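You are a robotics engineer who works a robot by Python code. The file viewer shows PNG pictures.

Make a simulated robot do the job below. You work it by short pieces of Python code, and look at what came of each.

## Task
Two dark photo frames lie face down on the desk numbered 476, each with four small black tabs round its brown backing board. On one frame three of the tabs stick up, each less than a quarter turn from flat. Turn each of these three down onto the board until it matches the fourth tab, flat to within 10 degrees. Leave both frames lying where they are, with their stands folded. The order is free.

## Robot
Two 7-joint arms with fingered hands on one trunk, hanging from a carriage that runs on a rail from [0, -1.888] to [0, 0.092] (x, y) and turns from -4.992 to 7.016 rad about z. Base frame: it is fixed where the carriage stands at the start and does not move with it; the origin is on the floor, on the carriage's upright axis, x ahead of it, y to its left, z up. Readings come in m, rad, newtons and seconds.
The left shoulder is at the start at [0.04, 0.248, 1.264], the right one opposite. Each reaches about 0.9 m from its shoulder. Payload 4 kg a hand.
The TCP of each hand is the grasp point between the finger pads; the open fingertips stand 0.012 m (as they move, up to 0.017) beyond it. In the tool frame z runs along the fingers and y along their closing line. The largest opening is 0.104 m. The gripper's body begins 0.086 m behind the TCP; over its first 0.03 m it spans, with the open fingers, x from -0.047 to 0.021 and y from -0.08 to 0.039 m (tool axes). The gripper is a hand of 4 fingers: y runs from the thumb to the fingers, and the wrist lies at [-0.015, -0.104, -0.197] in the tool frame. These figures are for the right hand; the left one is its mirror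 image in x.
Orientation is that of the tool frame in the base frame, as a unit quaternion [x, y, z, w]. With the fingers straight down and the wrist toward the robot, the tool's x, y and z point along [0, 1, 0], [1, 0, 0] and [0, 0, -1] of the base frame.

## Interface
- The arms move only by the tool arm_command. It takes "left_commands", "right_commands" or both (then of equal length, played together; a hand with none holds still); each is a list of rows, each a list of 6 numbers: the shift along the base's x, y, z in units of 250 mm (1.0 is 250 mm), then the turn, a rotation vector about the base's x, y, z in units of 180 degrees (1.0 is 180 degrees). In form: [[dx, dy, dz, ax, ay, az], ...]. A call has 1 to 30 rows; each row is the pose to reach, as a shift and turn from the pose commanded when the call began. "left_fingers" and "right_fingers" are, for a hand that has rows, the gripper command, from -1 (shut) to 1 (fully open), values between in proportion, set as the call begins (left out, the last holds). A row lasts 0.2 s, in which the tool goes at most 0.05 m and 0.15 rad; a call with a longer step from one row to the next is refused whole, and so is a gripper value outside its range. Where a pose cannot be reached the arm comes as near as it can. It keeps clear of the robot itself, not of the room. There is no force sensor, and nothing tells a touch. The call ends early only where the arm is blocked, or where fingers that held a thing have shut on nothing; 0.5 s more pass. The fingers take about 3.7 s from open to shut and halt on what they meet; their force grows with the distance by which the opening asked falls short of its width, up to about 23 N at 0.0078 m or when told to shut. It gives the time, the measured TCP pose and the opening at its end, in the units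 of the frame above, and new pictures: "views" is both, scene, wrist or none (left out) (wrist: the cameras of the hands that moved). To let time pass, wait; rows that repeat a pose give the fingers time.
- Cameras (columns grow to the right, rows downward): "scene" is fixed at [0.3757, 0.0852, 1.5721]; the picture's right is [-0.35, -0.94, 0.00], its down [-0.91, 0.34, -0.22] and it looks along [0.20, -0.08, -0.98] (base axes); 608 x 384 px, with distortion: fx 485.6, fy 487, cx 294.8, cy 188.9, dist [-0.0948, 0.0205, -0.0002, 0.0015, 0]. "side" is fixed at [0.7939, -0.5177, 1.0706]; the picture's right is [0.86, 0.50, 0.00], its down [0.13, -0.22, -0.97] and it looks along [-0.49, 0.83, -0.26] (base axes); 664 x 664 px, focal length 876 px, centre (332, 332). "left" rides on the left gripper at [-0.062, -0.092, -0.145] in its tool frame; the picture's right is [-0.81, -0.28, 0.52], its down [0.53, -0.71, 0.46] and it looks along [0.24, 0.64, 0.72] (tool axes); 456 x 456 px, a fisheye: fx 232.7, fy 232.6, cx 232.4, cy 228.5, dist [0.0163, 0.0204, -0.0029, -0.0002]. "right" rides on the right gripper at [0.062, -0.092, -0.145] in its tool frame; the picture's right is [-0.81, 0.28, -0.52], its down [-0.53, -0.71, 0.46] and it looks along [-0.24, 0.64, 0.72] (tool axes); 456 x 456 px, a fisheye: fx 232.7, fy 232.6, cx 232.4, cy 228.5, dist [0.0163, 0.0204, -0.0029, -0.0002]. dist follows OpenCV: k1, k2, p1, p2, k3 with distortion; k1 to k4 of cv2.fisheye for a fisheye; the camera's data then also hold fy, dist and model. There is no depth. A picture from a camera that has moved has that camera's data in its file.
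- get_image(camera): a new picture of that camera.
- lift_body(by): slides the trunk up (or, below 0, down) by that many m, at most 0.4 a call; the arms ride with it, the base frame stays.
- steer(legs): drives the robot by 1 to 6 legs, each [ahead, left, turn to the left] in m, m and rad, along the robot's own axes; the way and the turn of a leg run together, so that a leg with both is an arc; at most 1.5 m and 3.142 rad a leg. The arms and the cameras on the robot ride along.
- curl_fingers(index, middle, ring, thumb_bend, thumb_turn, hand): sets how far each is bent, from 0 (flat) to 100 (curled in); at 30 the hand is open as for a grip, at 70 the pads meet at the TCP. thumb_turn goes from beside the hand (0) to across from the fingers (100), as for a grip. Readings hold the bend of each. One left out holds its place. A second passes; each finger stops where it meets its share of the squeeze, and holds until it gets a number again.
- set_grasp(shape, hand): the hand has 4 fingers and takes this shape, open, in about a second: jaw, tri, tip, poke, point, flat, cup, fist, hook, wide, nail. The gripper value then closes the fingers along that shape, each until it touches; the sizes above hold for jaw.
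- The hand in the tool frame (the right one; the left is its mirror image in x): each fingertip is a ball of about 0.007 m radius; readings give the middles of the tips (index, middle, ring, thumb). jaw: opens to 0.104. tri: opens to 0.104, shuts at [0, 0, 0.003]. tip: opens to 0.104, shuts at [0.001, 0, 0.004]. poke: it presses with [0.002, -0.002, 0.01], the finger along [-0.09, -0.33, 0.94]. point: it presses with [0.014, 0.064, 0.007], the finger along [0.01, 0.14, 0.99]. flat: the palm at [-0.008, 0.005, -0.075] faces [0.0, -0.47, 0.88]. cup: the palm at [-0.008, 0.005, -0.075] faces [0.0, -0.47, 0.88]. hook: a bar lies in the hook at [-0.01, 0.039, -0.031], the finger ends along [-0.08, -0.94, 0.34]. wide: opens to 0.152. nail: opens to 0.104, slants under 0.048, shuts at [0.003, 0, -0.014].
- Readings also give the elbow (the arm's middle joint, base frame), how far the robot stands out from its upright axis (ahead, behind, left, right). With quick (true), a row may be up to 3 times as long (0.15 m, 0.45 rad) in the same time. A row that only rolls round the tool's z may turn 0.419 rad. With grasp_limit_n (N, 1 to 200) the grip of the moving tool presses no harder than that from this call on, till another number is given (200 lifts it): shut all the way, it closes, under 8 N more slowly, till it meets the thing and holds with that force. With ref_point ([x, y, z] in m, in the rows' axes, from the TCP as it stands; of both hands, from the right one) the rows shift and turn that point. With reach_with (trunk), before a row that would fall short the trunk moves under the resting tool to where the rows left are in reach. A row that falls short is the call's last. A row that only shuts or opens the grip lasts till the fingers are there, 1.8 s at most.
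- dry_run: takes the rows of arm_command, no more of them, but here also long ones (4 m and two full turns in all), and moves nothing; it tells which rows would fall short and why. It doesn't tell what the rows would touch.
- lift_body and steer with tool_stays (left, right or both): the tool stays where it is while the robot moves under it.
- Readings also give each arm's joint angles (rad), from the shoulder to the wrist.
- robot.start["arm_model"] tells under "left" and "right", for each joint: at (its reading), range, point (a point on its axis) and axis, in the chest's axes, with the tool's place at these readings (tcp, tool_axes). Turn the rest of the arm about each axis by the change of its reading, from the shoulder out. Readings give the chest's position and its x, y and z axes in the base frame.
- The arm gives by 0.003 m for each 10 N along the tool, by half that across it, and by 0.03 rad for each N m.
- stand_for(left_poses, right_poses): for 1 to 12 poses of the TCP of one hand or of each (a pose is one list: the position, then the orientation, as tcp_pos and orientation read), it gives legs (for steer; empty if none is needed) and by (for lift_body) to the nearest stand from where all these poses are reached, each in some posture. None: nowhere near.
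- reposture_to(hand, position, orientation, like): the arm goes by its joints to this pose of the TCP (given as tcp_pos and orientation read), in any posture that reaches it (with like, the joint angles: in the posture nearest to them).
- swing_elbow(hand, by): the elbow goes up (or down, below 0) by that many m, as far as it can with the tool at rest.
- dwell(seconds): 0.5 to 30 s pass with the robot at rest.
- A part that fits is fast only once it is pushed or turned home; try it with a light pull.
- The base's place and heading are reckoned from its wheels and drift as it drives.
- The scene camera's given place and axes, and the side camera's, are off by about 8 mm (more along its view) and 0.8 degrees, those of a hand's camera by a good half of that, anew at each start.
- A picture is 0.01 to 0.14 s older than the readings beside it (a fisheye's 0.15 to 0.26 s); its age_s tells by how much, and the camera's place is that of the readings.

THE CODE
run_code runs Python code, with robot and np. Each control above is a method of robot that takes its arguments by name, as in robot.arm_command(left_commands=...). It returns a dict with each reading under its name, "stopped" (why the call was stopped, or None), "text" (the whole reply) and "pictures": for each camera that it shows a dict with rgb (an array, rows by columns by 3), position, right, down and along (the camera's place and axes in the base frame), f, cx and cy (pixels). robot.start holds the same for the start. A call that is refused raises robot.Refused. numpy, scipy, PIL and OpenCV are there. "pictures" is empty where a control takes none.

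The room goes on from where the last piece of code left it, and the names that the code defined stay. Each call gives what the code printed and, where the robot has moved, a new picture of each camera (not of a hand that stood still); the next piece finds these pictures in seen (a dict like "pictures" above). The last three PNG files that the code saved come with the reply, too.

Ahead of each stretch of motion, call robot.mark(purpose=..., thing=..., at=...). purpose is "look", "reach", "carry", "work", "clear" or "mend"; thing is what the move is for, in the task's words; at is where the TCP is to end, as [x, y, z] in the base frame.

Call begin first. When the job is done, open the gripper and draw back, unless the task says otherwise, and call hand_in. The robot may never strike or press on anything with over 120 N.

Request:
begin()

```text
The code runs in /workdir/runs/start0.
t: 0.0
left_tcp_pos: [0.4814, 0.2431, 0.9978]
left_orientation: [0.707, 0.707, 0.0, 0.001]
left_width: 0.1039
left_shape: jaw
left_bend: [30.0, 30.0, 30.0, 30.0, 97.0]
left_fingertips: [[-0.006, 0.0583, 0.0034], [0.0111, 0.0592, 0.0044], [0.0276, 0.061, -0.0002], [0.0003, -0.0591, 0.0017]]
left_joint angles: [0.243, 0.658, -0.26, 2.262, 0.461, -1.632, 0.579]
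left_elbow: [0.1323, 0.4405, 1.0149]
right_tcp_pos: [0.3675, -0.1276, 0.9576]
right_orientation: [0.707, 0.707, 0.0, 0.0]
right_width: 0.104
right_shape: jaw
right_bend: [30.0, 30.0, 30.0, 30.0, 97.0]
right_fingertips: [[0.0064, 0.0582, 0.0029], [-0.0104, 0.0589, 0.0039], [-0.0281, 0.0593, -0.0005], [0.0002, -0.0582, 0.0017]]
right_joint angles: [-0.175, 0.086, -0.438, 2.51, -0.262, -1.714, 0.326]
right_elbow: [0.0104, -0.2635, 0.9375]
trunk travel left (down, up): [-0.386, 0.377]
robot x, y, heading: [-0.0007, 0.0012, 0.001]
stands out: [0.558, 0.094, 0.52, 0.334]
chest position: [-0.0004, 0.001, 1.2638]
chest axes: [[1.0, 0.0, 0.0], [0.0, 1.0, 0.0], [0.0, 0.0, 1.0]]
at 0 s; pictures: scene, right, left, side
```

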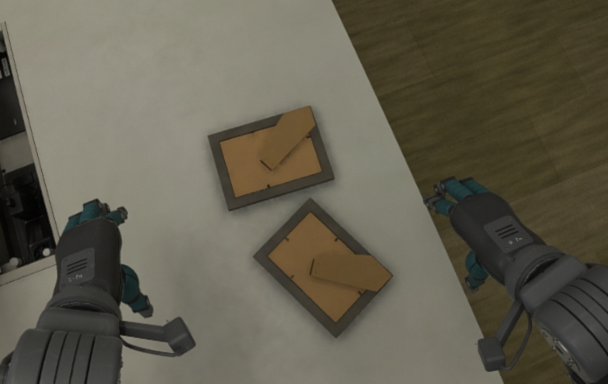

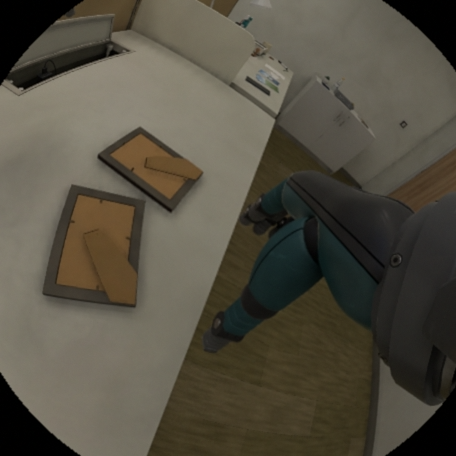

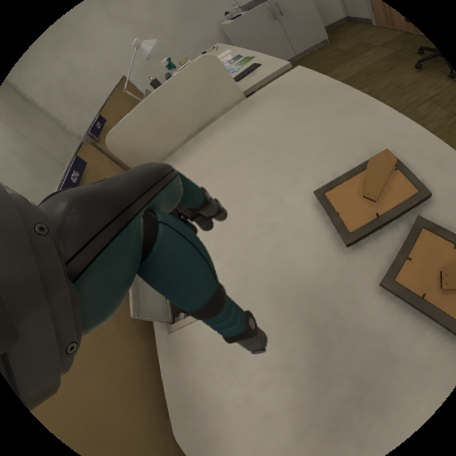

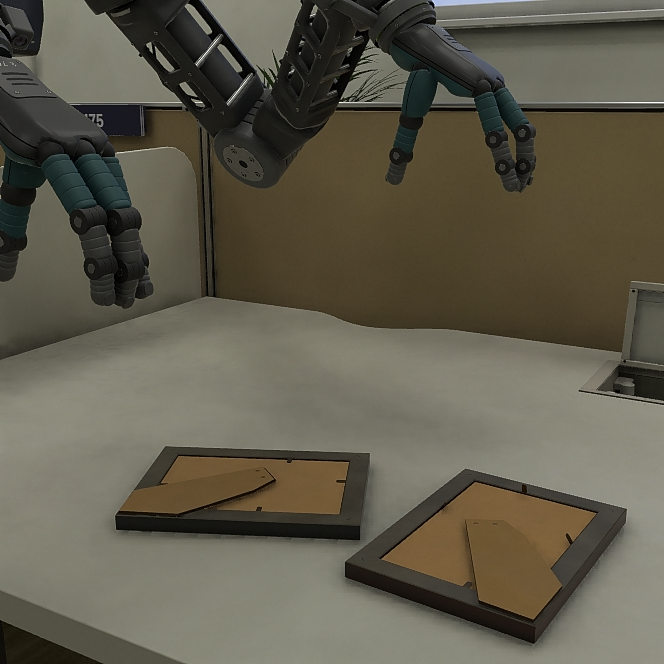

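```python
from PIL import Image
import cv2
P=robot.start['pictures']
for k,v in P.items():
    print(k,{a:(b if a!='rgb' else b.shape) for a,b in v.items()})
def crop(p,box,s,name):
    im=Image.fromarray(p['rgb']).crop(box)
    im=im.resize((im.width*s,im.height*s),Image.BICUBIC); im.save(name)
crop(P['side'],(335,450,640,655),4,'a.png')
crop(P['scene'],(195,90,350,225),7,'b.png')
crop(P['side'],(105,430,385,550),4,'c.png')
print(robot.start['arm_model'])
print(robot.start.keys())
```

```text
scene {'position': array([0.3757, 0.0852, 1.5721]), 'right': array([-0.3494, -0.937 ,  0.    ]), 'down': array([-0.9149,  0.3412, -0.2156]), 'along': array([ 0.202 , -0.0753, -0.9765]), 'f': 485.6, 'cx': 294.8, 'cy': 188.9, 'fy': 487.0, 'dist': array([-0.0948,  0.0205, -0.0002,  0.0015,  0.    ]), 'model': 'radial', 'age_s': 0.081, 'rgb': (384, 608, 3)}
right {'position': array([ 0.2759, -0.0661,  1.1023]), 'right': array([ 0.2753, -0.8106,  0.5169]), 'down': array([-0.7133, -0.5327, -0.4556]), 'along': array([ 0.6446, -0.2433, -0.7247]), 'f': 232.7, 'cx': 232.4, 'cy': 228.5, 'fy': 232.6, 'dist': array([ 0.0163,  0.0204, -0.0029, -0.0002]), 'model': 'fisheye', 'age_s': 0.235, 'rgb': (456, 456, 3)}
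left {'position': array([0.3903, 0.181 , 1.1424]), 'right': array([-0.274 , -0.8107, -0.5173]), 'down': array([-0.7143,  0.5318, -0.455 ]), 'along': array([ 0.644 ,  0.2448, -0.7248]), 'f': 232.7, 'cx': 232.4, 'cy': 228.5, 'fy': 232.6, 'dist': array([ 0.0163,  0.0204, -0.0029, -0.0002]), 'model': 'fisheye', 'age_s': 0.213, 'rgb': (456, 456, 3)}
side {'position': array([ 0.7939, -0.5177,  1.0706]), 'right': array([0.8643, 0.503 , 0.    ]), 'down': array([ 0.1299, -0.2232, -0.9661]), 'along': array([-0.4859,  0.835 , -0.2582]), 'f': 875.8, 'cx': 332.0, 'cy': 332.0, 'age_s': 0.048, 'rgb': (664, 664, 3)}
{'left': {'at': [0.2433, 0.65886, -0.25936, 2.26212, 0.46094, -1.63188, 0.57945], 'range': [[-1.15192, 2.96706], [-0.40143, 2.56563], [-2.56563, 2.56563], [0.03491, 2.51327], [-2.86234, 2.86234], [-2.00713, 2.00713], [-3.00197, 3.00197]], 'point': [[0.04, 0.1765, 0.0], [0.04, 0.2483, 0.0], [0.0585, 0.3079, -0.0747], [0.1318, 0.4407, -0.2465], [0.2264, 0.3897, -0.2011], [0.3771, 0.2591, -0.0694], [0.4102, 0.2591, -0.1133]], 'axis': [[0.0, -1.0, 0.0], [0.9706, 0.0, 0.2408], [-0.1904, -0.6122, 0.7675], [-0.1064, -0.7643, -0.636], [-0.6304, 0.5465, -0.5512], [-0.4373, -0.8368, -0.3295], [-0.6017, -0.0001, 0.7987]], 'slides': [False, False, False, False, False, False, False], 'tcp': [0.4815, 0.2441, -0.2666], 'tool_axes': [[-0.0001, 1.0, 0.0], [1.0, 0.0001, -0.0001], [-0.0001, 0.0, -1.0]]}, 'right': {'at': [-0.17418, 0.085, -0.43738, 2.50996, -0.26232, -1.71444, 0.32673], 'range': [[-1.15192, 2.96706], [-0.40143, 2.56563], [-2.56563, 2.56563], [0.03491, 2.51327], [-2.86234, 2.86234], [-2.00713, 2.00713], [-3.00197, 3.00197]], 'point': [[0.04, -0.1765, 0.0], [0.04, -0.2483, 0.0], [0.0232, -0.2565, -0.0955], [0.0112, -0.2629, -0.3243], [0.1046, -0.2182, -0.2706], [0.2629, -0.1422,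 -0.1085], [0.296, -0.1422, -0.1524]], 'axis': [[0.0, -1.0, 0.0], [-0.9849, 0.0, 0.1734], [-0.1727, -0.0849, -0.9813], [0.4306, -0.9026, 0.0023], [0.6625, 0.3178, 0.6784], [0.2569, -0.947, 0.1928], [0.6016, 0.0006, -0.7988]], 'slides': [False, False, False, False, False, False, False], 'tcp': [0.3673, -0.1271, -0.3057], 'tool_axes': [[-0.0006, 1.0, 0.0003], [1.0, 0.0006, -0.0003], [-0.0003, 0.0003, -1.0]]}}
dict_keys(['stopped', 'text', 't', 'left_tcp_pos', 'left_orientation', 'left_width', 'left_shape', 'left_bend', 'left_fingertips', 'left_joint angles', 'left_elbow', 'right_tcp_pos', 'right_orientation', 'right_width', 'right_shape', 'right_bend', 'right_fingertips', 'right_joint angles', 'right_elbow', 'trunk travel left (down, up)', 'robot x, y, heading', 'stands out', 'chest position', 'chest axes', 'pictures', 'arm_model'])
at 0 s; pictures: a.png, b.png, c.png
```

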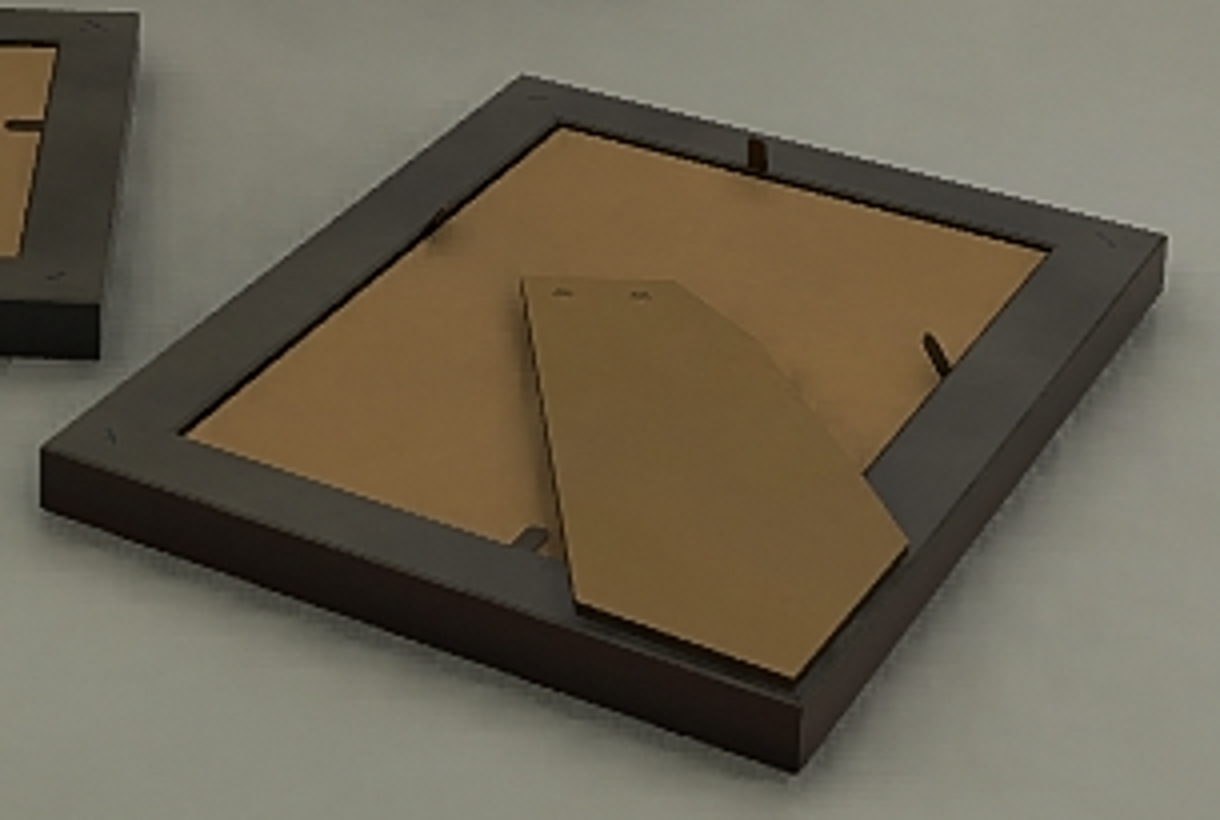

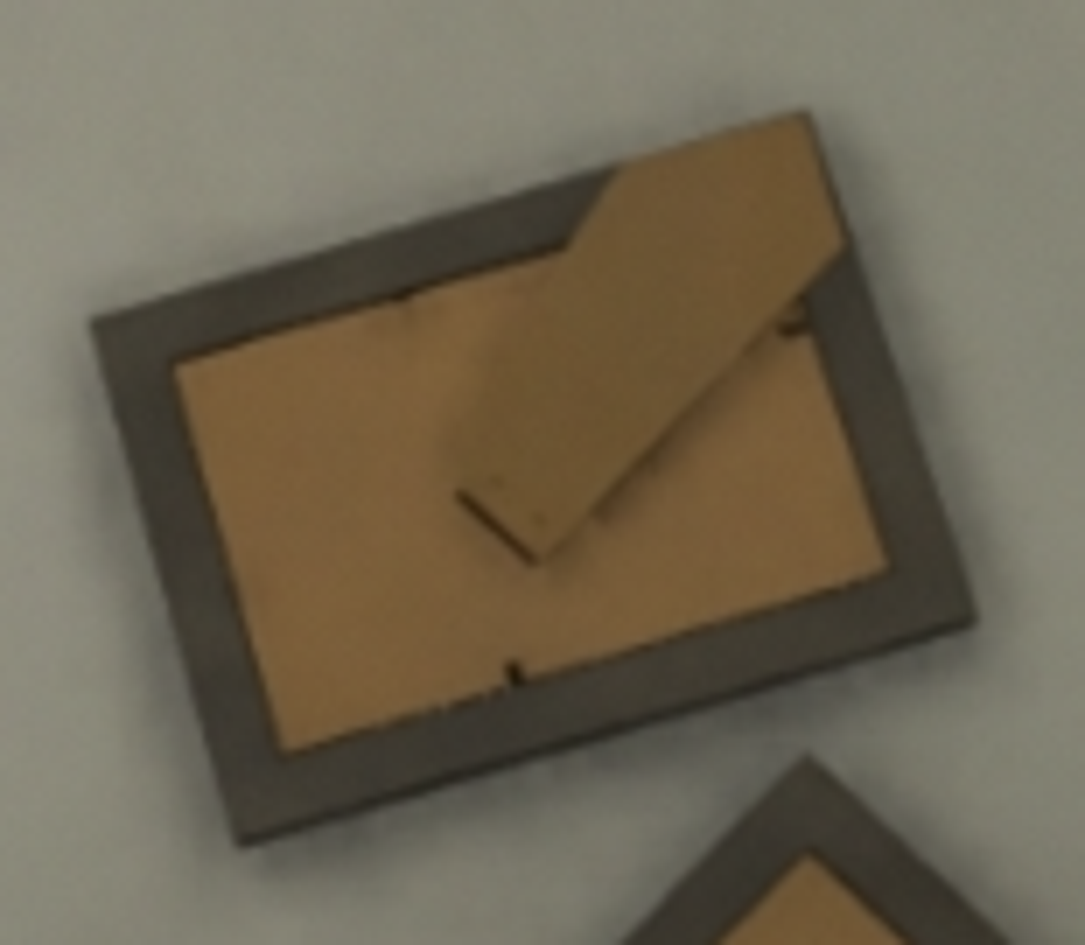

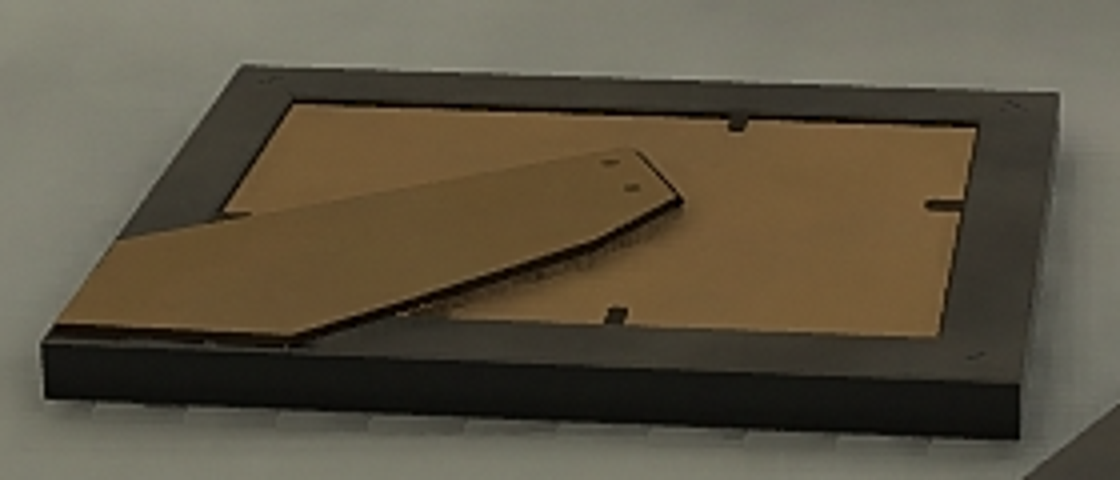

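```python
def grab(cam,n=6):
    ims=[]
    for i in range(n):
        r=robot.get_image(camera=cam); p=r['pictures'][cam]; ims.append(p['rgb'].astype(float))
    p=dict(p); p['avg']=np.mean(ims,0); p['rgb']=np.clip(p['avg']+.5,0,255).astype(np.uint8)
    return p
def crop(p,box,s,name,gain=1.0,gamma=1.0,grid=True):
    a=p.get('avg',p['rgb']).astype(np.float32)[box[1]:box[3],box[0]:box[2]]
    a=cv2.resize(a,None,fx=s,fy=s,interpolation=cv2.INTER_CUBIC)
    a=np.clip(255*(np.clip(a*gain,0,255)/255)**gamma,0,255).astype(np.uint8).copy()
    if grid:
        for u in range((box[0]+9)//10*10,box[2],10):
            x=int((u-box[0]+.5)*s); cv2.line(a,(x,0),(x,8),(255,255,0),1); cv2.putText(a,str(u),(x-12,20),0,0.35,(255,255,0),1)
        for v in range((box[1]+9)//10*10,box[3],10):
            y=int((v-box[1]+.5)*s); cv2.line(a,(0,y),(8,y),(255,255,0),1); cv2.putText(a,str(v),(10,y+4),0,0.35,(255,255,0),1)
    if name: Image.fromarray(a).save(name)
    return a
P0={c:grab(c) for c in ['scene','side','left','right']}
print([np.std(P0[c]['avg']-P[c]['rgb']) for c in P0])
crop(P0['left'],(300,140,440,255),8,'a.png',1.5,0.8)
crop(P0['right'],(90,120,210,220),9,'b.png',1.5,0.8)
crop(P0['scene'],(195,95,345,220),8,'c.png',1.5,0.8)
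```

```text
[np.float64(0.8258079707691046), np.float64(0.8291114741825085), np.float64(1.0090108244243976), np.float64(1.125519406282058)]
at 0 s; pictures: a.png, b.png, c.png
```

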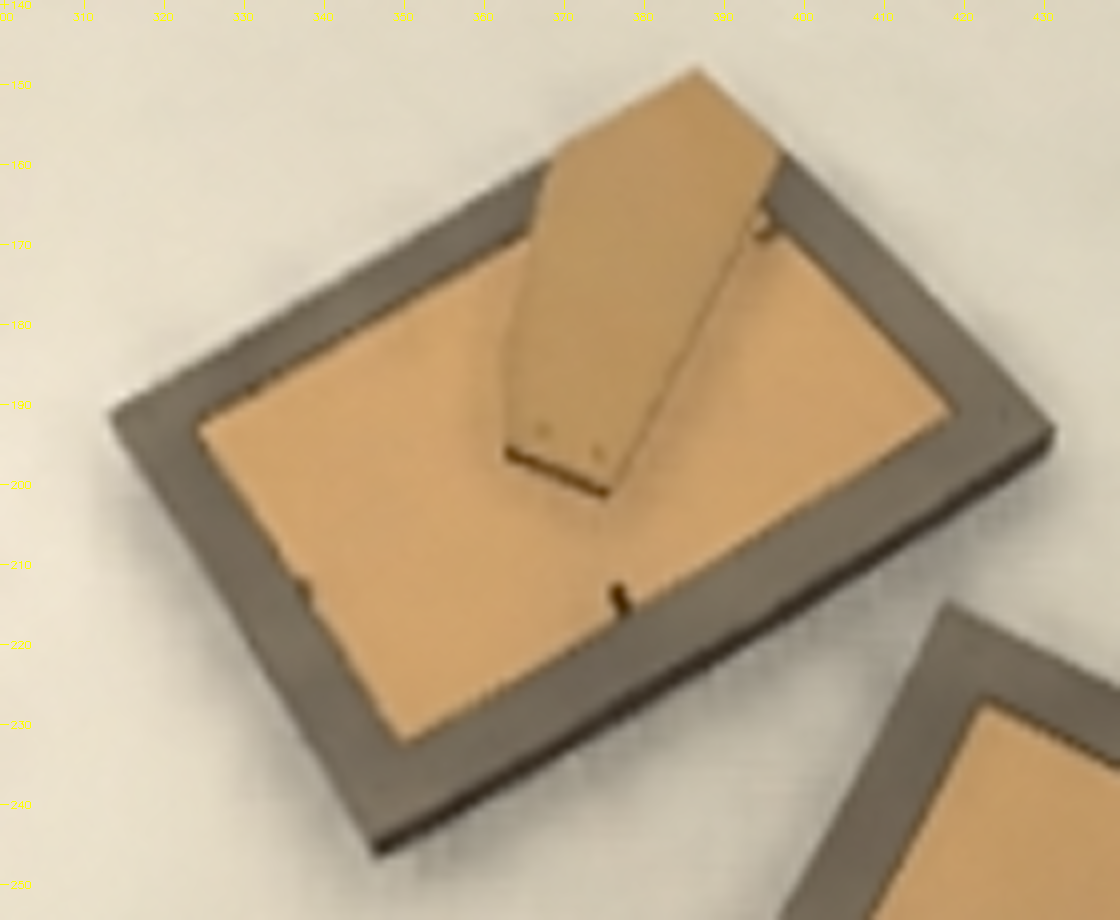

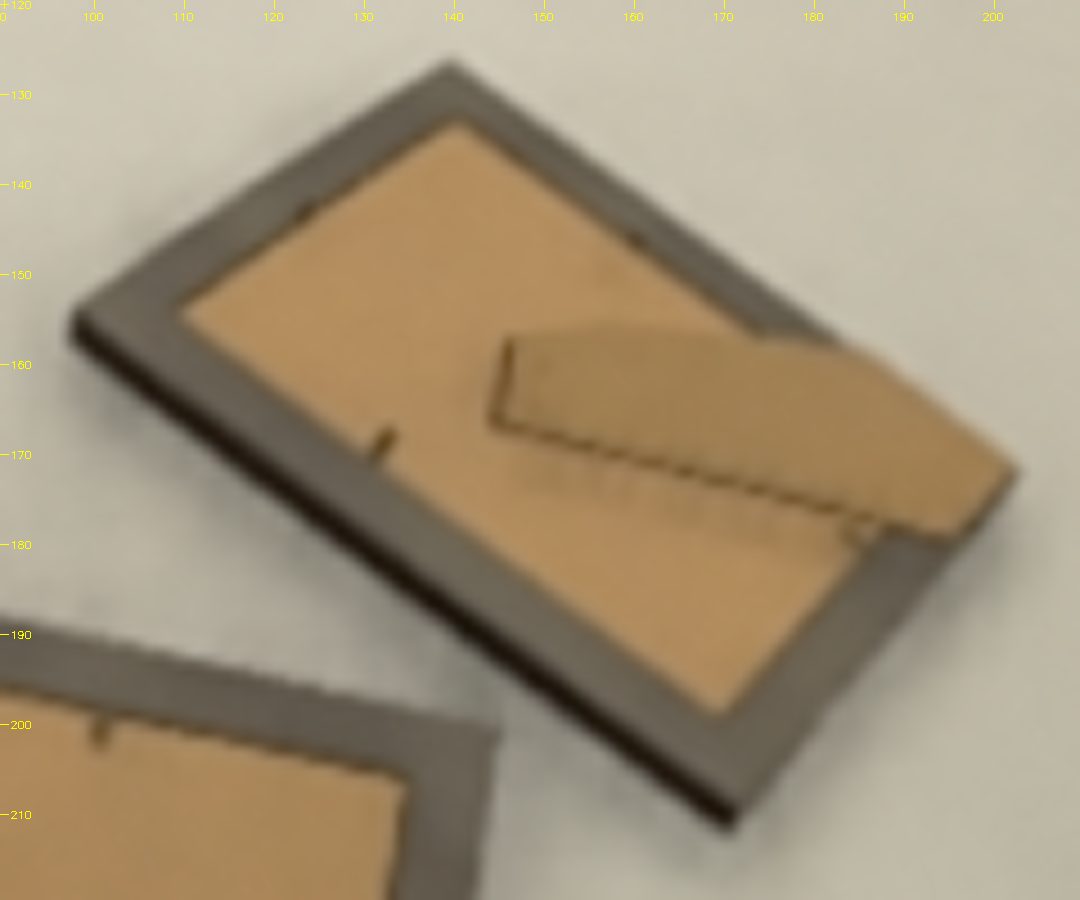

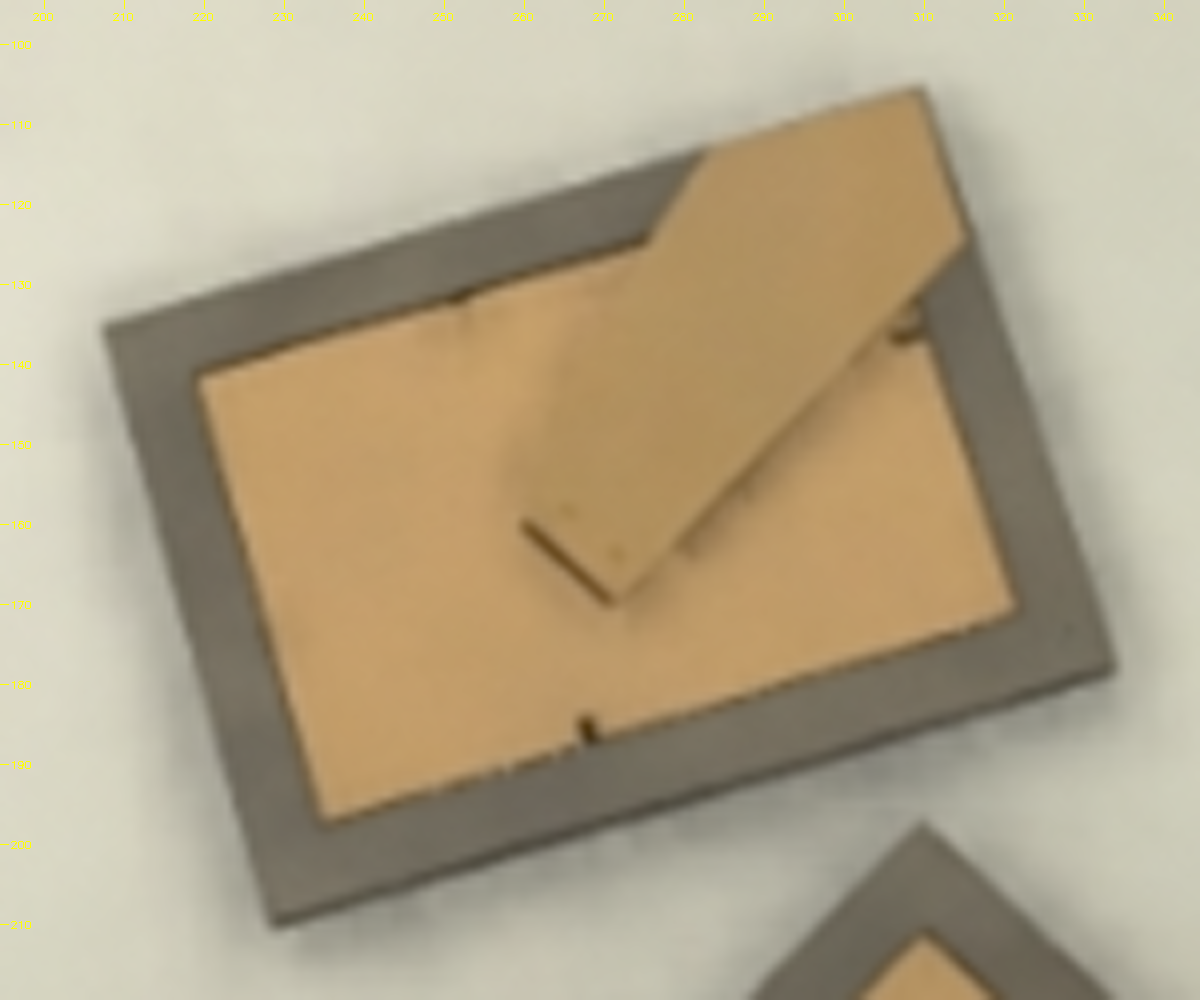

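```python
crop(P0['left'],(370,205,456,340),8,'a.png',1.5,0.8)
crop(P0['right'],(35,175,155,315),8,'b.png',1.5,0.8)
crop(P0['scene'],(245,190,400,345),7,'c.png',1.5,0.8)
```

```text
at 0 s; pictures: a.png, b.png, c.png
```

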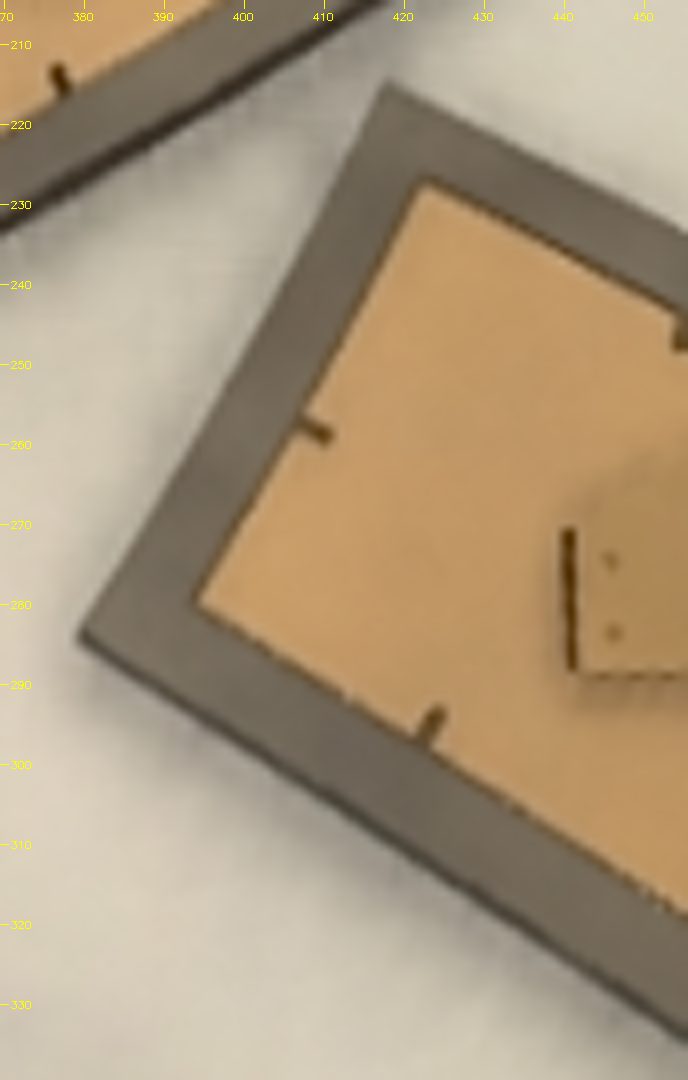

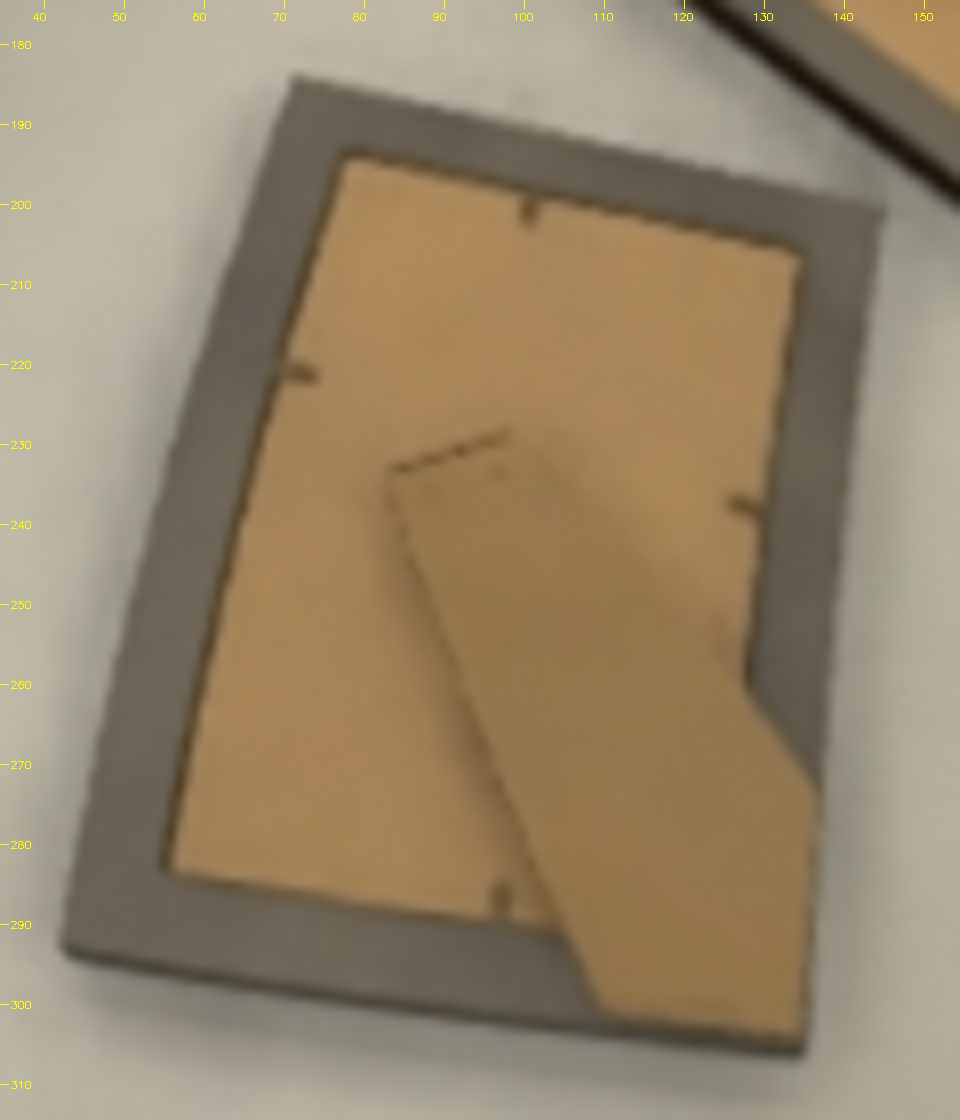

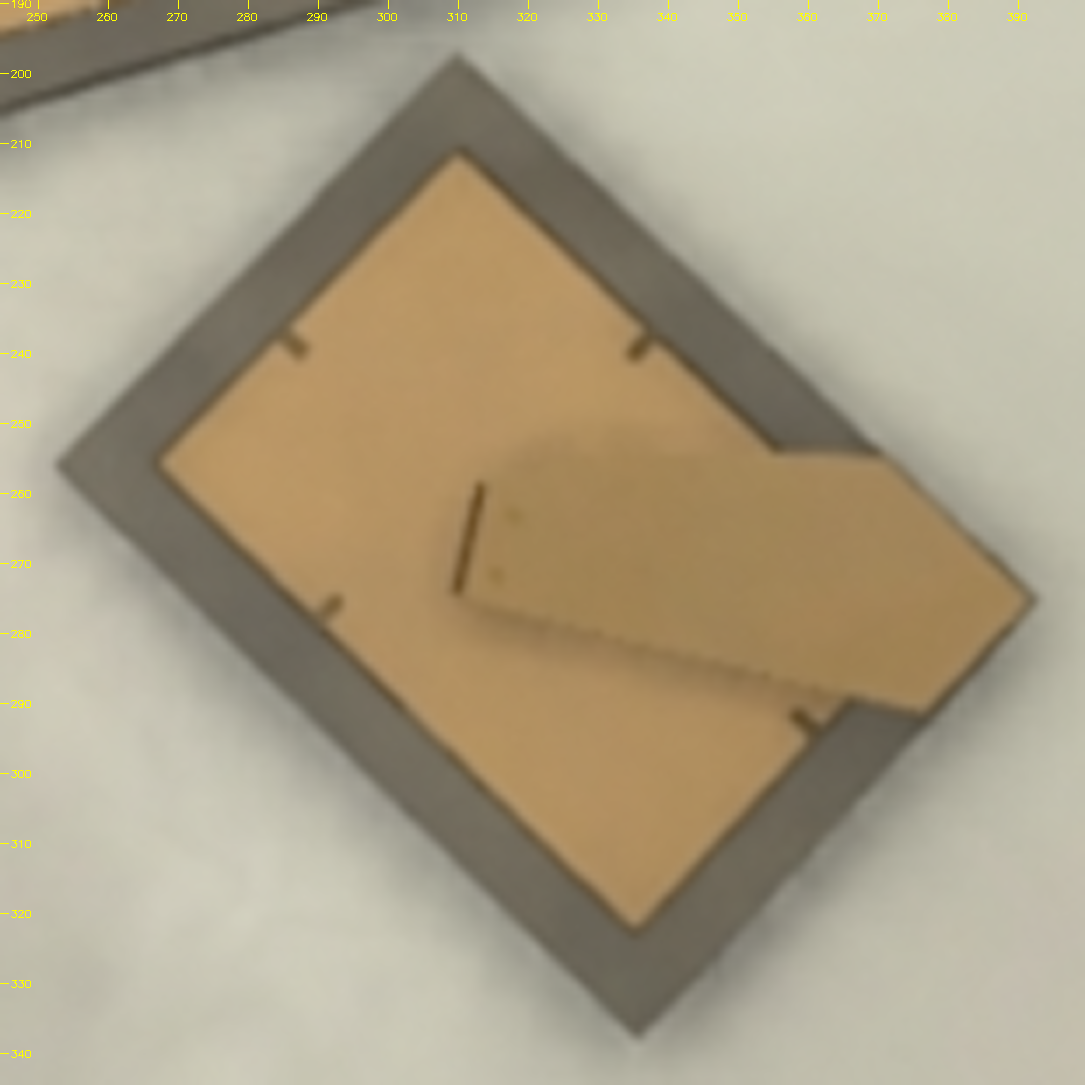

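```python
crop(P0['side'],(425,460,635,570),6,'a.png',1.8,0.7)
crop(P0['side'],(0,180,170,320),7,'b.png',1.5,0.8)
crop(P0['side'],(375,100,550,205),7,'c.png',1.5,0.8)
```

```text
at 0 s; pictures: a.png, b.png, c.png
```

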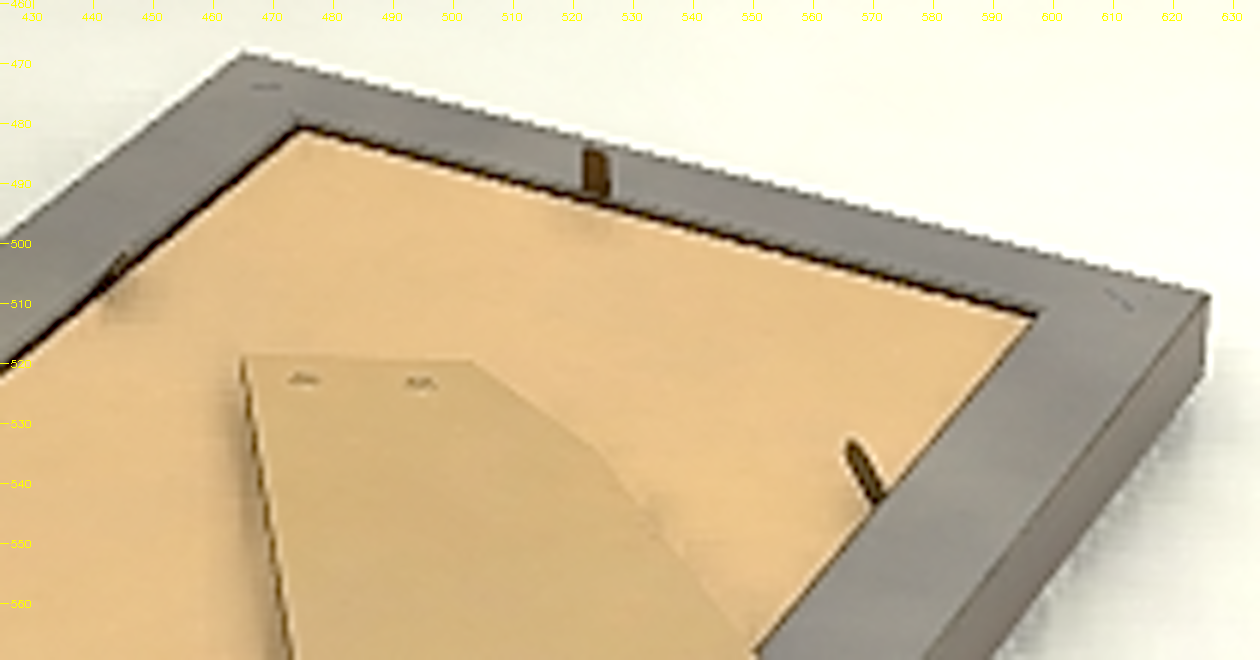

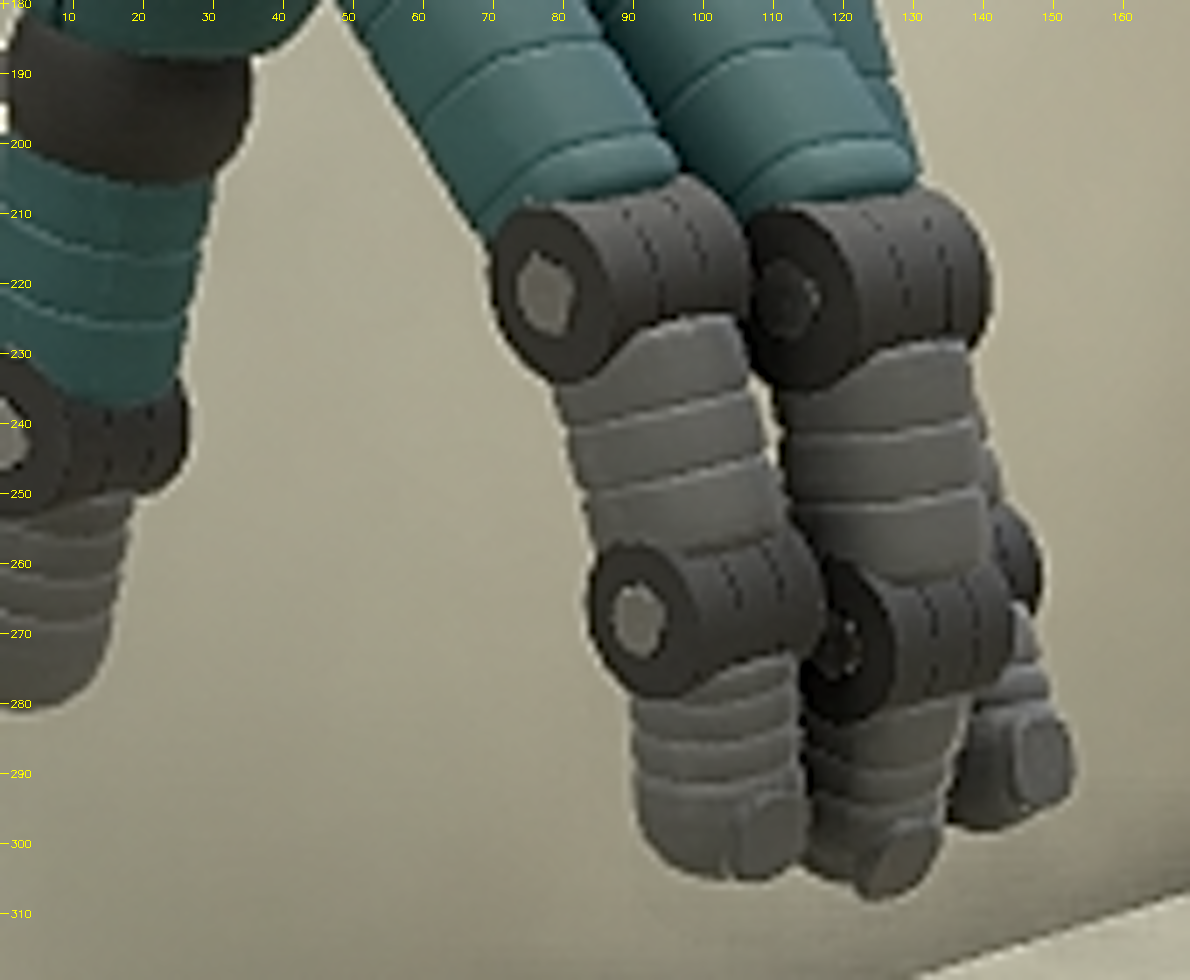

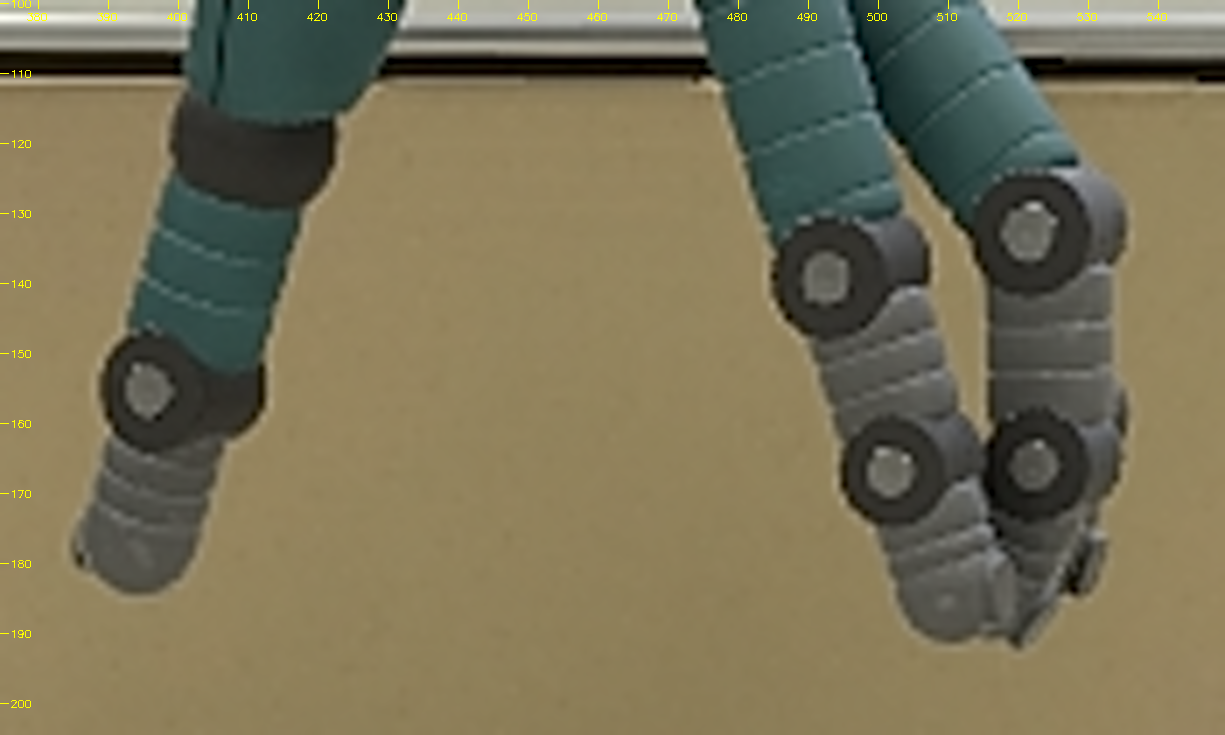

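```python
from scipy.spatial.transform import Rotation as Ro
from scipy.optimize import least_squares
def camR(p): return np.array([p['right'],p['down'],p['along']],float)
def proj(p,X,d=None):
    X=np.atleast_2d(X); R=camR(p); c=np.array(p['position'],float)
    Y=(X-c)@R.T
    if d is not None:
        Y=Ro.from_rotvec(d[3:6]).apply(Y-d[:3])
    x=Y[:,0]/Y[:,2]; y=Y[:,1]/Y[:,2]
    m=p.get('model')
    if m=='radial':
        k1,k2,p1,p2,k3=p['dist']; r2=x*x+y*y; g=1+k1*r2+k2*r2**2+k3*r2**3
        x,y=x*g+2*p1*x*y+p2*(r2+2*x*x), y*g+p1*(r2+2*y*y)+2*p2*x*y
    elif m=='fisheye':
        r=np.hypot(Y[:,0],Y[:,1]); th=np.arctan2(r,Y[:,2]); k=p['dist']
        td=th*(1+k[0]*th**2+k[1]*th**4+k[2]*th**6+k[3]*th**8); x=Y[:,0]/r*td; y=Y[:,1]/r*td
    return np.c_[p['f']*x+p['cx'],p.get('fy',p['f'])*y+p['cy']]
def Z(box,s,d): return {k:np.array([box[0]+v[0]/s-.5,box[1]+v[1]/s-.5]) for k,v in d.items()}
obs={'scene':{**Z((195,95),8,dict(Ao1=(103,327),Ao3=(1116,662),Ao4=(272,920),Ai1=(195,373),Ai3=(1017,607),Ai4=(323,824),Ar1=(568,512),Ar2=(617,553))),
              **Z((245,190),7,dict(Bo1=(458,52),Bo4=(55,465),Bo3=(637,1039),Bo2=(1040,599),Bi1=(459,147),Bi4=(155,464),Bi3=(635,936),Br1=(513,516),Br2=(496,575)))},
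 'left':{**Z((300,140),8,dict(Ao1=(108,414),Ao3=(1055,425),Ao4=(375,845),Ai1=(195,426),Ai3=(952,410),Ai4=(404,745),Ar1=(543,431),Ar2=(599,452))),
         **Z((370,205),8,dict(Bo1=(387,79),Bo4=(77,632),Bi1=(425,175),Bi4=(194,603),Br1=(611,560),Br2=(614,633)))},
 'right':{**Z((90,120),9,dict(Ao1=(451,59),Ao3=(738,812),Ao4=(74,310),Ai1=(457,118),Ai3=(718,716),Ai4=(177,315))),
          **Z((35,175),8,dict(Bo1=(885,207),Bo4=(294,74),Bo3=(60,945),Bi1=(805,249),Bi4=(342,151),Bi3=(164,872),Br1=(498,473),Br2=(432,494)))},
 'side':{**Z((335,450),4,dict(Ao4=(522,74),Ao1=(1167,235),Ao3=(41,448),Ao2=(802,705),Ab3=(41,508),Ab2=(799,774),Ab1=(1163,290),Ai4=(560,122),Ai1=(1054,249),Ai3=(178,433),Ar2=(563,291),Ar1=(640,294))),
         **Z((105,430),4,dict(Bo1=(1020,383),Bo4=(1060,93),Bo3=(243,65),Bo2=(42,341),Bi1=(940,337),Bi4=(979,123),Bi3=(292,98),Bb1=(1019,440),Bb2=(45,399),Br1=(631,188),Br2=(610,162)))}}
def tips(r,h):
    return np.array(r[h+'_tcp_pos'])+Ro.from_quat(r[h+'_orientation']).apply(np.array(r[h+'_fingertips']))
S=robot.start
tl,tr=tips(S,'left'),tips(S,'right')
for c in P0: print(c,proj(P0[c],tl).round(1).tolist(),proj(P0[c],tr).round(1).tolist())
# frame coords: u along the long side (towards corners 1,4), v along the short side (towards corners 1,2)
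sg={'1':(1,1),'2':(-1,1),'3':(-1,-1),'4':(1,-1)}
def fpt(g,f,u,v,z):
    x,y,a=g[0:3] if f=='A' else g[3:6]
    U=np.array([np.cos(a),np.sin(a),0]); V=np.array([np.sin(a),-np.cos(a),0])
    return np.array([x,y,g[6]+z])+u*U+v*V
def mpt(g,k):
    f,t,n=k
    if t=='r':
        i=14+(0 if f=='A' else 6)+(int(n)-1)*3; return fpt(g,f,*g[i:i+3])
    L,W=(g[7],g[8]) if f=='A' else (g[9],g[10]); b=g[11] if f=='A' else g[13]
    su,sv=sg[n]
    if t=='i': L-=b;W-=b
    return fpt(g,f,su*L,sv*W,-g[12] if t=='b' else 0)
cams=['scene','side','left','right']
tipobs=[('side',P0['side'],tl[3],(375+141/7-.5,100+541/7-.5),1.0),('side',P0['side'],tl[0],(375+948/7-.5,100+591/7-.5),1.0),('side',P0['side'],tr[2],(712/7-.5,180+805/7-.5),2.0),('side',P0['side'],tr[3],(30/7-.5,180+632/7-.5),2.0)]
extra=[]
def res(x):
    g=x[:26]; D={c:x[26+6*i:32+6*i] for i,c in enumerate(cams)}; r=[]
    for c in cams:
        ks=list(obs[c]); r+=list(((proj(P0[c],np.array([mpt(g,k) for k in ks]),D[c])-np.array([obs[c][k] for k in ks]))/0.4).ravel())
        s=1 if c in('scene','side') else .55
        r+=list(D[c][:3]/(np.array([.005,.005,.008])*s))+list(D[c][3:]/(0.009*s))
    for c,p,X,uv,sig in tipobs: r+=list((proj(p,X,D[c])[0]-uv)/sig)
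    for c,p,o in extra:
        ks=list(o); r+=list(((proj(p,np.array([mpt(g,k) for k in ks]),D[c])-np.array([o[k] for k in ks]))/0.7).ravel())
    return np.array(r)
x0=np.r_[.6,.05,1.6,.4,.03,.5,.76,.09,.065,.1,.07,.018,.014,.018,np.zeros(12),np.zeros(24)]
def fit(x0):
    global g,D,sol
    sol=least_squares(res,x0,x_scale=.01); g=sol.x[:26]; D={c:sol.x[26+6*i:32+6*i] for i,c in enumerate(cams)}
    sd=np.sqrt(np.diag(np.linalg.inv(sol.jac.T@sol.jac)))
    print('cost',sol.cost,len(sol.fun)); print(g.round(4)); print(sd[:14].round(4))
    for c in cams: print(c,D[c].round(4))
np.set_printoptions(suppress=True,linewidth=160)
fit(x0)
for c in cams: print(c,{k:(proj(P0[c],mpt(g,k),D[c])[0]-v).round(1).tolist() for k,v in obs[c].items()})
for c,p,X,uv,sig in tipobs: print(proj(p,X,D[c])[0]-uv)
```

```text
scene [[131.4, 210.5], [118.3, 214.8], [103.9, 217.4], [154.3, 305.1]] [[429.9, 201.9], [441.1, 197.2], [454.1, 191.5], [471.0, 285.0]]
side [[513.1, 187.1], [520.3, 186.7], [528.4, 180.2], [396.6, 178.8]] [[139.3, 292.5], [121.1, 299.4], [99.7, 298.0], [2.2, 273.8]]
left [[221.8, 218.2], [207.9, 227.8], [191.6, 233.4], [257.0, 344.2]] [[551.1, 132.1], [554.9, 126.5], [560.5, 117.5], [632.2, 205.4]]
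right [[64.1, 7.6], [57.3, 5.4], [52.2, -0.3], [-16.4, 21.7]] [[242.7, 217.5], [256.3, 227.1], [273.2, 234.5], [207.2, 342.0]]
cost 26.16731441929928 168
[ 0.6106  0.0323  1.5027  0.4066  0.0178  0.4328  0.7639  0.0929  0.0682  0.0932  0.0683  0.0168  0.0117  0.0164  0.0083 -0.0033  0.0038  0.001  -0.0153
  0.004   0.0083 -0.0029  0.0036  0.0016 -0.0151  0.0037]
[0.001  0.0018 0.0027 0.0013 0.0017 0.0028 0.0012 0.0004 0.0003 0.0004 0.0003 0.0002 0.0002 0.0002]
scene [ 0.0042 -0.0004  0.0135 -0.0021 -0.0062 -0.0133]
side [ 0.0032  0.0024 -0.008   0.0012  0.0029 -0.0042]
left [ 0.0022  0.0017  0.0018  0.0052  0.0003 -0.0021]
right [-0.     -0.001  -0.0093 -0.0023  0.0005 -0.0001]
scene {'Ao1': [-0.3, -0.2], 'Ao3': [0.2, 0.0], 'Ao4': [-0.3, 0.1], 'Ai1': [0.1, 0.1], 'Ai3': [0.0, 0.5], 'Ai4': [0.3, -0.3], 'Ar1': [0.1, -0.0], 'Ar2': [0.2, 0.1], 'Bo1': [-0.1, -0.1], 'Bo4': [-0.2, 0.1], 'Bo3': [0.2, -0.0], 'Bo2': [-0.1, -0.1], 'Bi1': [0.2, 0.1], 'Bi4': [-0.2, -0.0], 'Bi3': [-0.0, -0.3], 'Br1': [-0.1, 0.0], 'Br2': [0.1, -0.0]}
side {'Ao4': [-0.1, 0.3], 'Ao1': [0.2, 0.3], 'Ao3': [0.2, -0.3], 'Ao2': [0.2, 0.2], 'Ab3': [0.2, -0.0], 'Ab2': [-0.1, -0.0], 'Ab1': [-0.1, 0.4], 'Ai4': [-0.1, -0.2], 'Ai1': [-0.3, -0.4], 'Ai3': [-0.2, -0.0], 'Ar2': [0.1, -0.0], 'Ar1': [0.1, -0.0], 'Bo1': [-0.1, -0.1], 'Bo4': [-0.0, 0.2], 'Bo3': [-0.4, 0.4], 'Bo2': [-0.3, 0.4], 'Bi1': [-0.3, 0.3], 'Bi4': [0.4, -0.6], 'Bi3': [0.2, -0.2], 'Bb1': [0.1, -0.1], 'Bb2': [0.0, -0.2], 'Br1': [0.2, -0.1], 'Br2': [0.2, -0.0]}
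left {'Ao1': [-0.1, 0.1], 'Ao3': [-0.0, 0.2], 'Ao4': [-0.1, -0.2], 'Ai1': [-0.1, -0.0], 'Ai3': [0.2, -0.0], 'Ai4': [0.0, -0.1], 'Ar1': [0.1, 0.2], 'Ar2': [-0.0, 0.0], 'Bo1': [-0.2, 0.2], 'Bo4': [0.3, -0.1], 'Bi1': [-0.1, 0.1], 'Bi4': [-0.1, 0.1], 'Br1': [0.2, -0.1], 'Br2': [0.1, -0.1]}
right {'Ao1': [-0.3, -0.0], 'Ao3': [0.6, -0.2], 'Ao4': [-0.3, -0.1], 'Ai1': [0.0, 0.1], 'Ai3': [0.2, -0.2], 'Ai4': [0.1, -0.3], 'Bo1': [-0.2, 0.0], 'Bo4': [-0.0, 0.1], 'Bo3': [-0.1, -0.1], 'Bi1': [-0.1, 0.3], 'Bi4': [0.2, 0.0], 'Bi3': [-0.0, -0.4], 'Br1': [-0.0, 0.5], 'Br2': [-0.2, 0.2]}
[-0.02157799 -0.40258229]
[-0.17195556  0.01978394]
[-0.78580878 -0.11626093]
[0.79485476 1.68636809]
at 0 s; pictures: none, as the robot has not moved
```

```python
Li,Wi=g[7]-g[11],g[8]-g[11]
print(Li,Wi)
def tri(o,f='A',fix=None):
    def r(x):
        return np.concatenate([proj(P0[c],fpt(g,f,*x),D[c])[0]-uv for c,uv in o.items()]+[[ (x[k]-v)*1e5 for k,v in (fix or {}).items()]])
    s=least_squares(r,np.zeros(3)); return s.x.round(4),s.fun.round(1)
z=lambda box,s,x,y:np.array([box[0]+x/s-.5,box[1]+y/s-.5])
sd_=lambda x,y:z((425,460),6,x,y); sc=lambda x,y:z((195,95),8,x,y); le=lambda x,y:z((300,140),8,x,y); ri=lambda x,y:z((90,120),9,x,y)
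print('T3 tip',tri(dict(side=sd_(125,254),scene=sc(585,716),left=le(616,584),right=ri(391,428))))
print('T3 base',tri(dict(scene=sc(592,742),left=le(626,616),right=ri(373,462)),fix={2:0}))
b=tri(dict(side=sd_(880,503)),fix={1:Wi});print('T1 base',b)
print('T1 base',tri(dict(side=sd_(880,503),scene=sc(460,296),right=ri(636,240))))
print('T1 tip',tri(dict(side=sd_(851,440)),fix={0:b[0][0]}))
b=tri(dict(side=sd_(598,200)),fix={0:Li});print('T2 base',b)
print('T2 base',tri(dict(side=sd_(598,200),right=ri(305,212),left=le(298,590))))
print('T2 tip',tri(dict(side=sd_(594,146),left=le(308,585))))
print('T4 tip',tri(dict(side=z((335,450),4,540,527),scene=sc(891,338))))
print('T4 base',tri(dict(side=z((335,450),4,520,550),scene=sc(922,330))))
for n,(a,b) in dict(B2tip=((925,205),(305,355)),B1tip=((618,308),(630,358)),B3tip=((737,131),(340,598))).items():
    print(n,tri(dict(side=z((105,430),4,*a),scene=z((245,190),7,*b)),'B'))
ims=[crop(P0['side'],b,16,None,2.0,0.7) for b in [(430,492,456,518),(511,476,537,502),(556,526,582,552)]]
Image.fromarray(np.hstack(ims)).save('a.png')
crop(P0['right'],(190,170,330,360),6,'b.png',1.8,0.7)
```

```text
0.07612168626589633 0.05137207937542023
T3 tip (array([ 0.0173, -0.0477,  0.0053]), array([ 0.7, -0.4,  0.4,  0.2,  0.4,  0.4,  0.2,  0.9]))
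T3 base (array([ 0.018 , -0.0518, -0.    ]), array([-0.1,  0.1,  0.1, -0.1,  0.1, -0.2, -0. ]))
T1 base (array([ 0.0173,  0.0514, -0.0004]), array([0., 0., 0.]))
T1 base (array([ 0.0172,  0.0515, -0.0001]), array([ 0.1, -0.2, -0.2, -0.1,  0.1,  0.9]))
T1 tip (array([0.0173, 0.0474, 0.0067]), array([0., 0., 0.]))
T2 base (array([ 0.0761, -0.0079, -0.0003]), array([0., 0., 0.]))
T2 base (array([ 0.0763, -0.0073,  0.0003]), array([ 0.9, -0.5,  0. ,  0.9,  1.4,  0.8]))
T2 tip (array([ 0.076 , -0.0088,  0.0074]), array([ 0., -0.,  0.,  0.]))
T4 tip (array([-0.0692,  0.0138,  0.0001]), array([ 0.1, -0. ,  0.2,  0.2]))
T4 base (array([-0.0763,  0.0137, -0.0006]), array([ 0.1, -0. ,  0.3,  0.2]))
B2tip (array([ 0.0686, -0.009 , -0.0007]), array([ 0.1, -0. ,  0.2,  0.2]))
B1tip (array([ 0.0135,  0.0434, -0.0006]), array([ 0. , -0. ,  0.1,  0. ]))
B3tip (array([ 0.0241, -0.0439, -0.0009]), array([-0.,  0., -0., -0.]))
at 0 s; pictures: a.png, b.png
```

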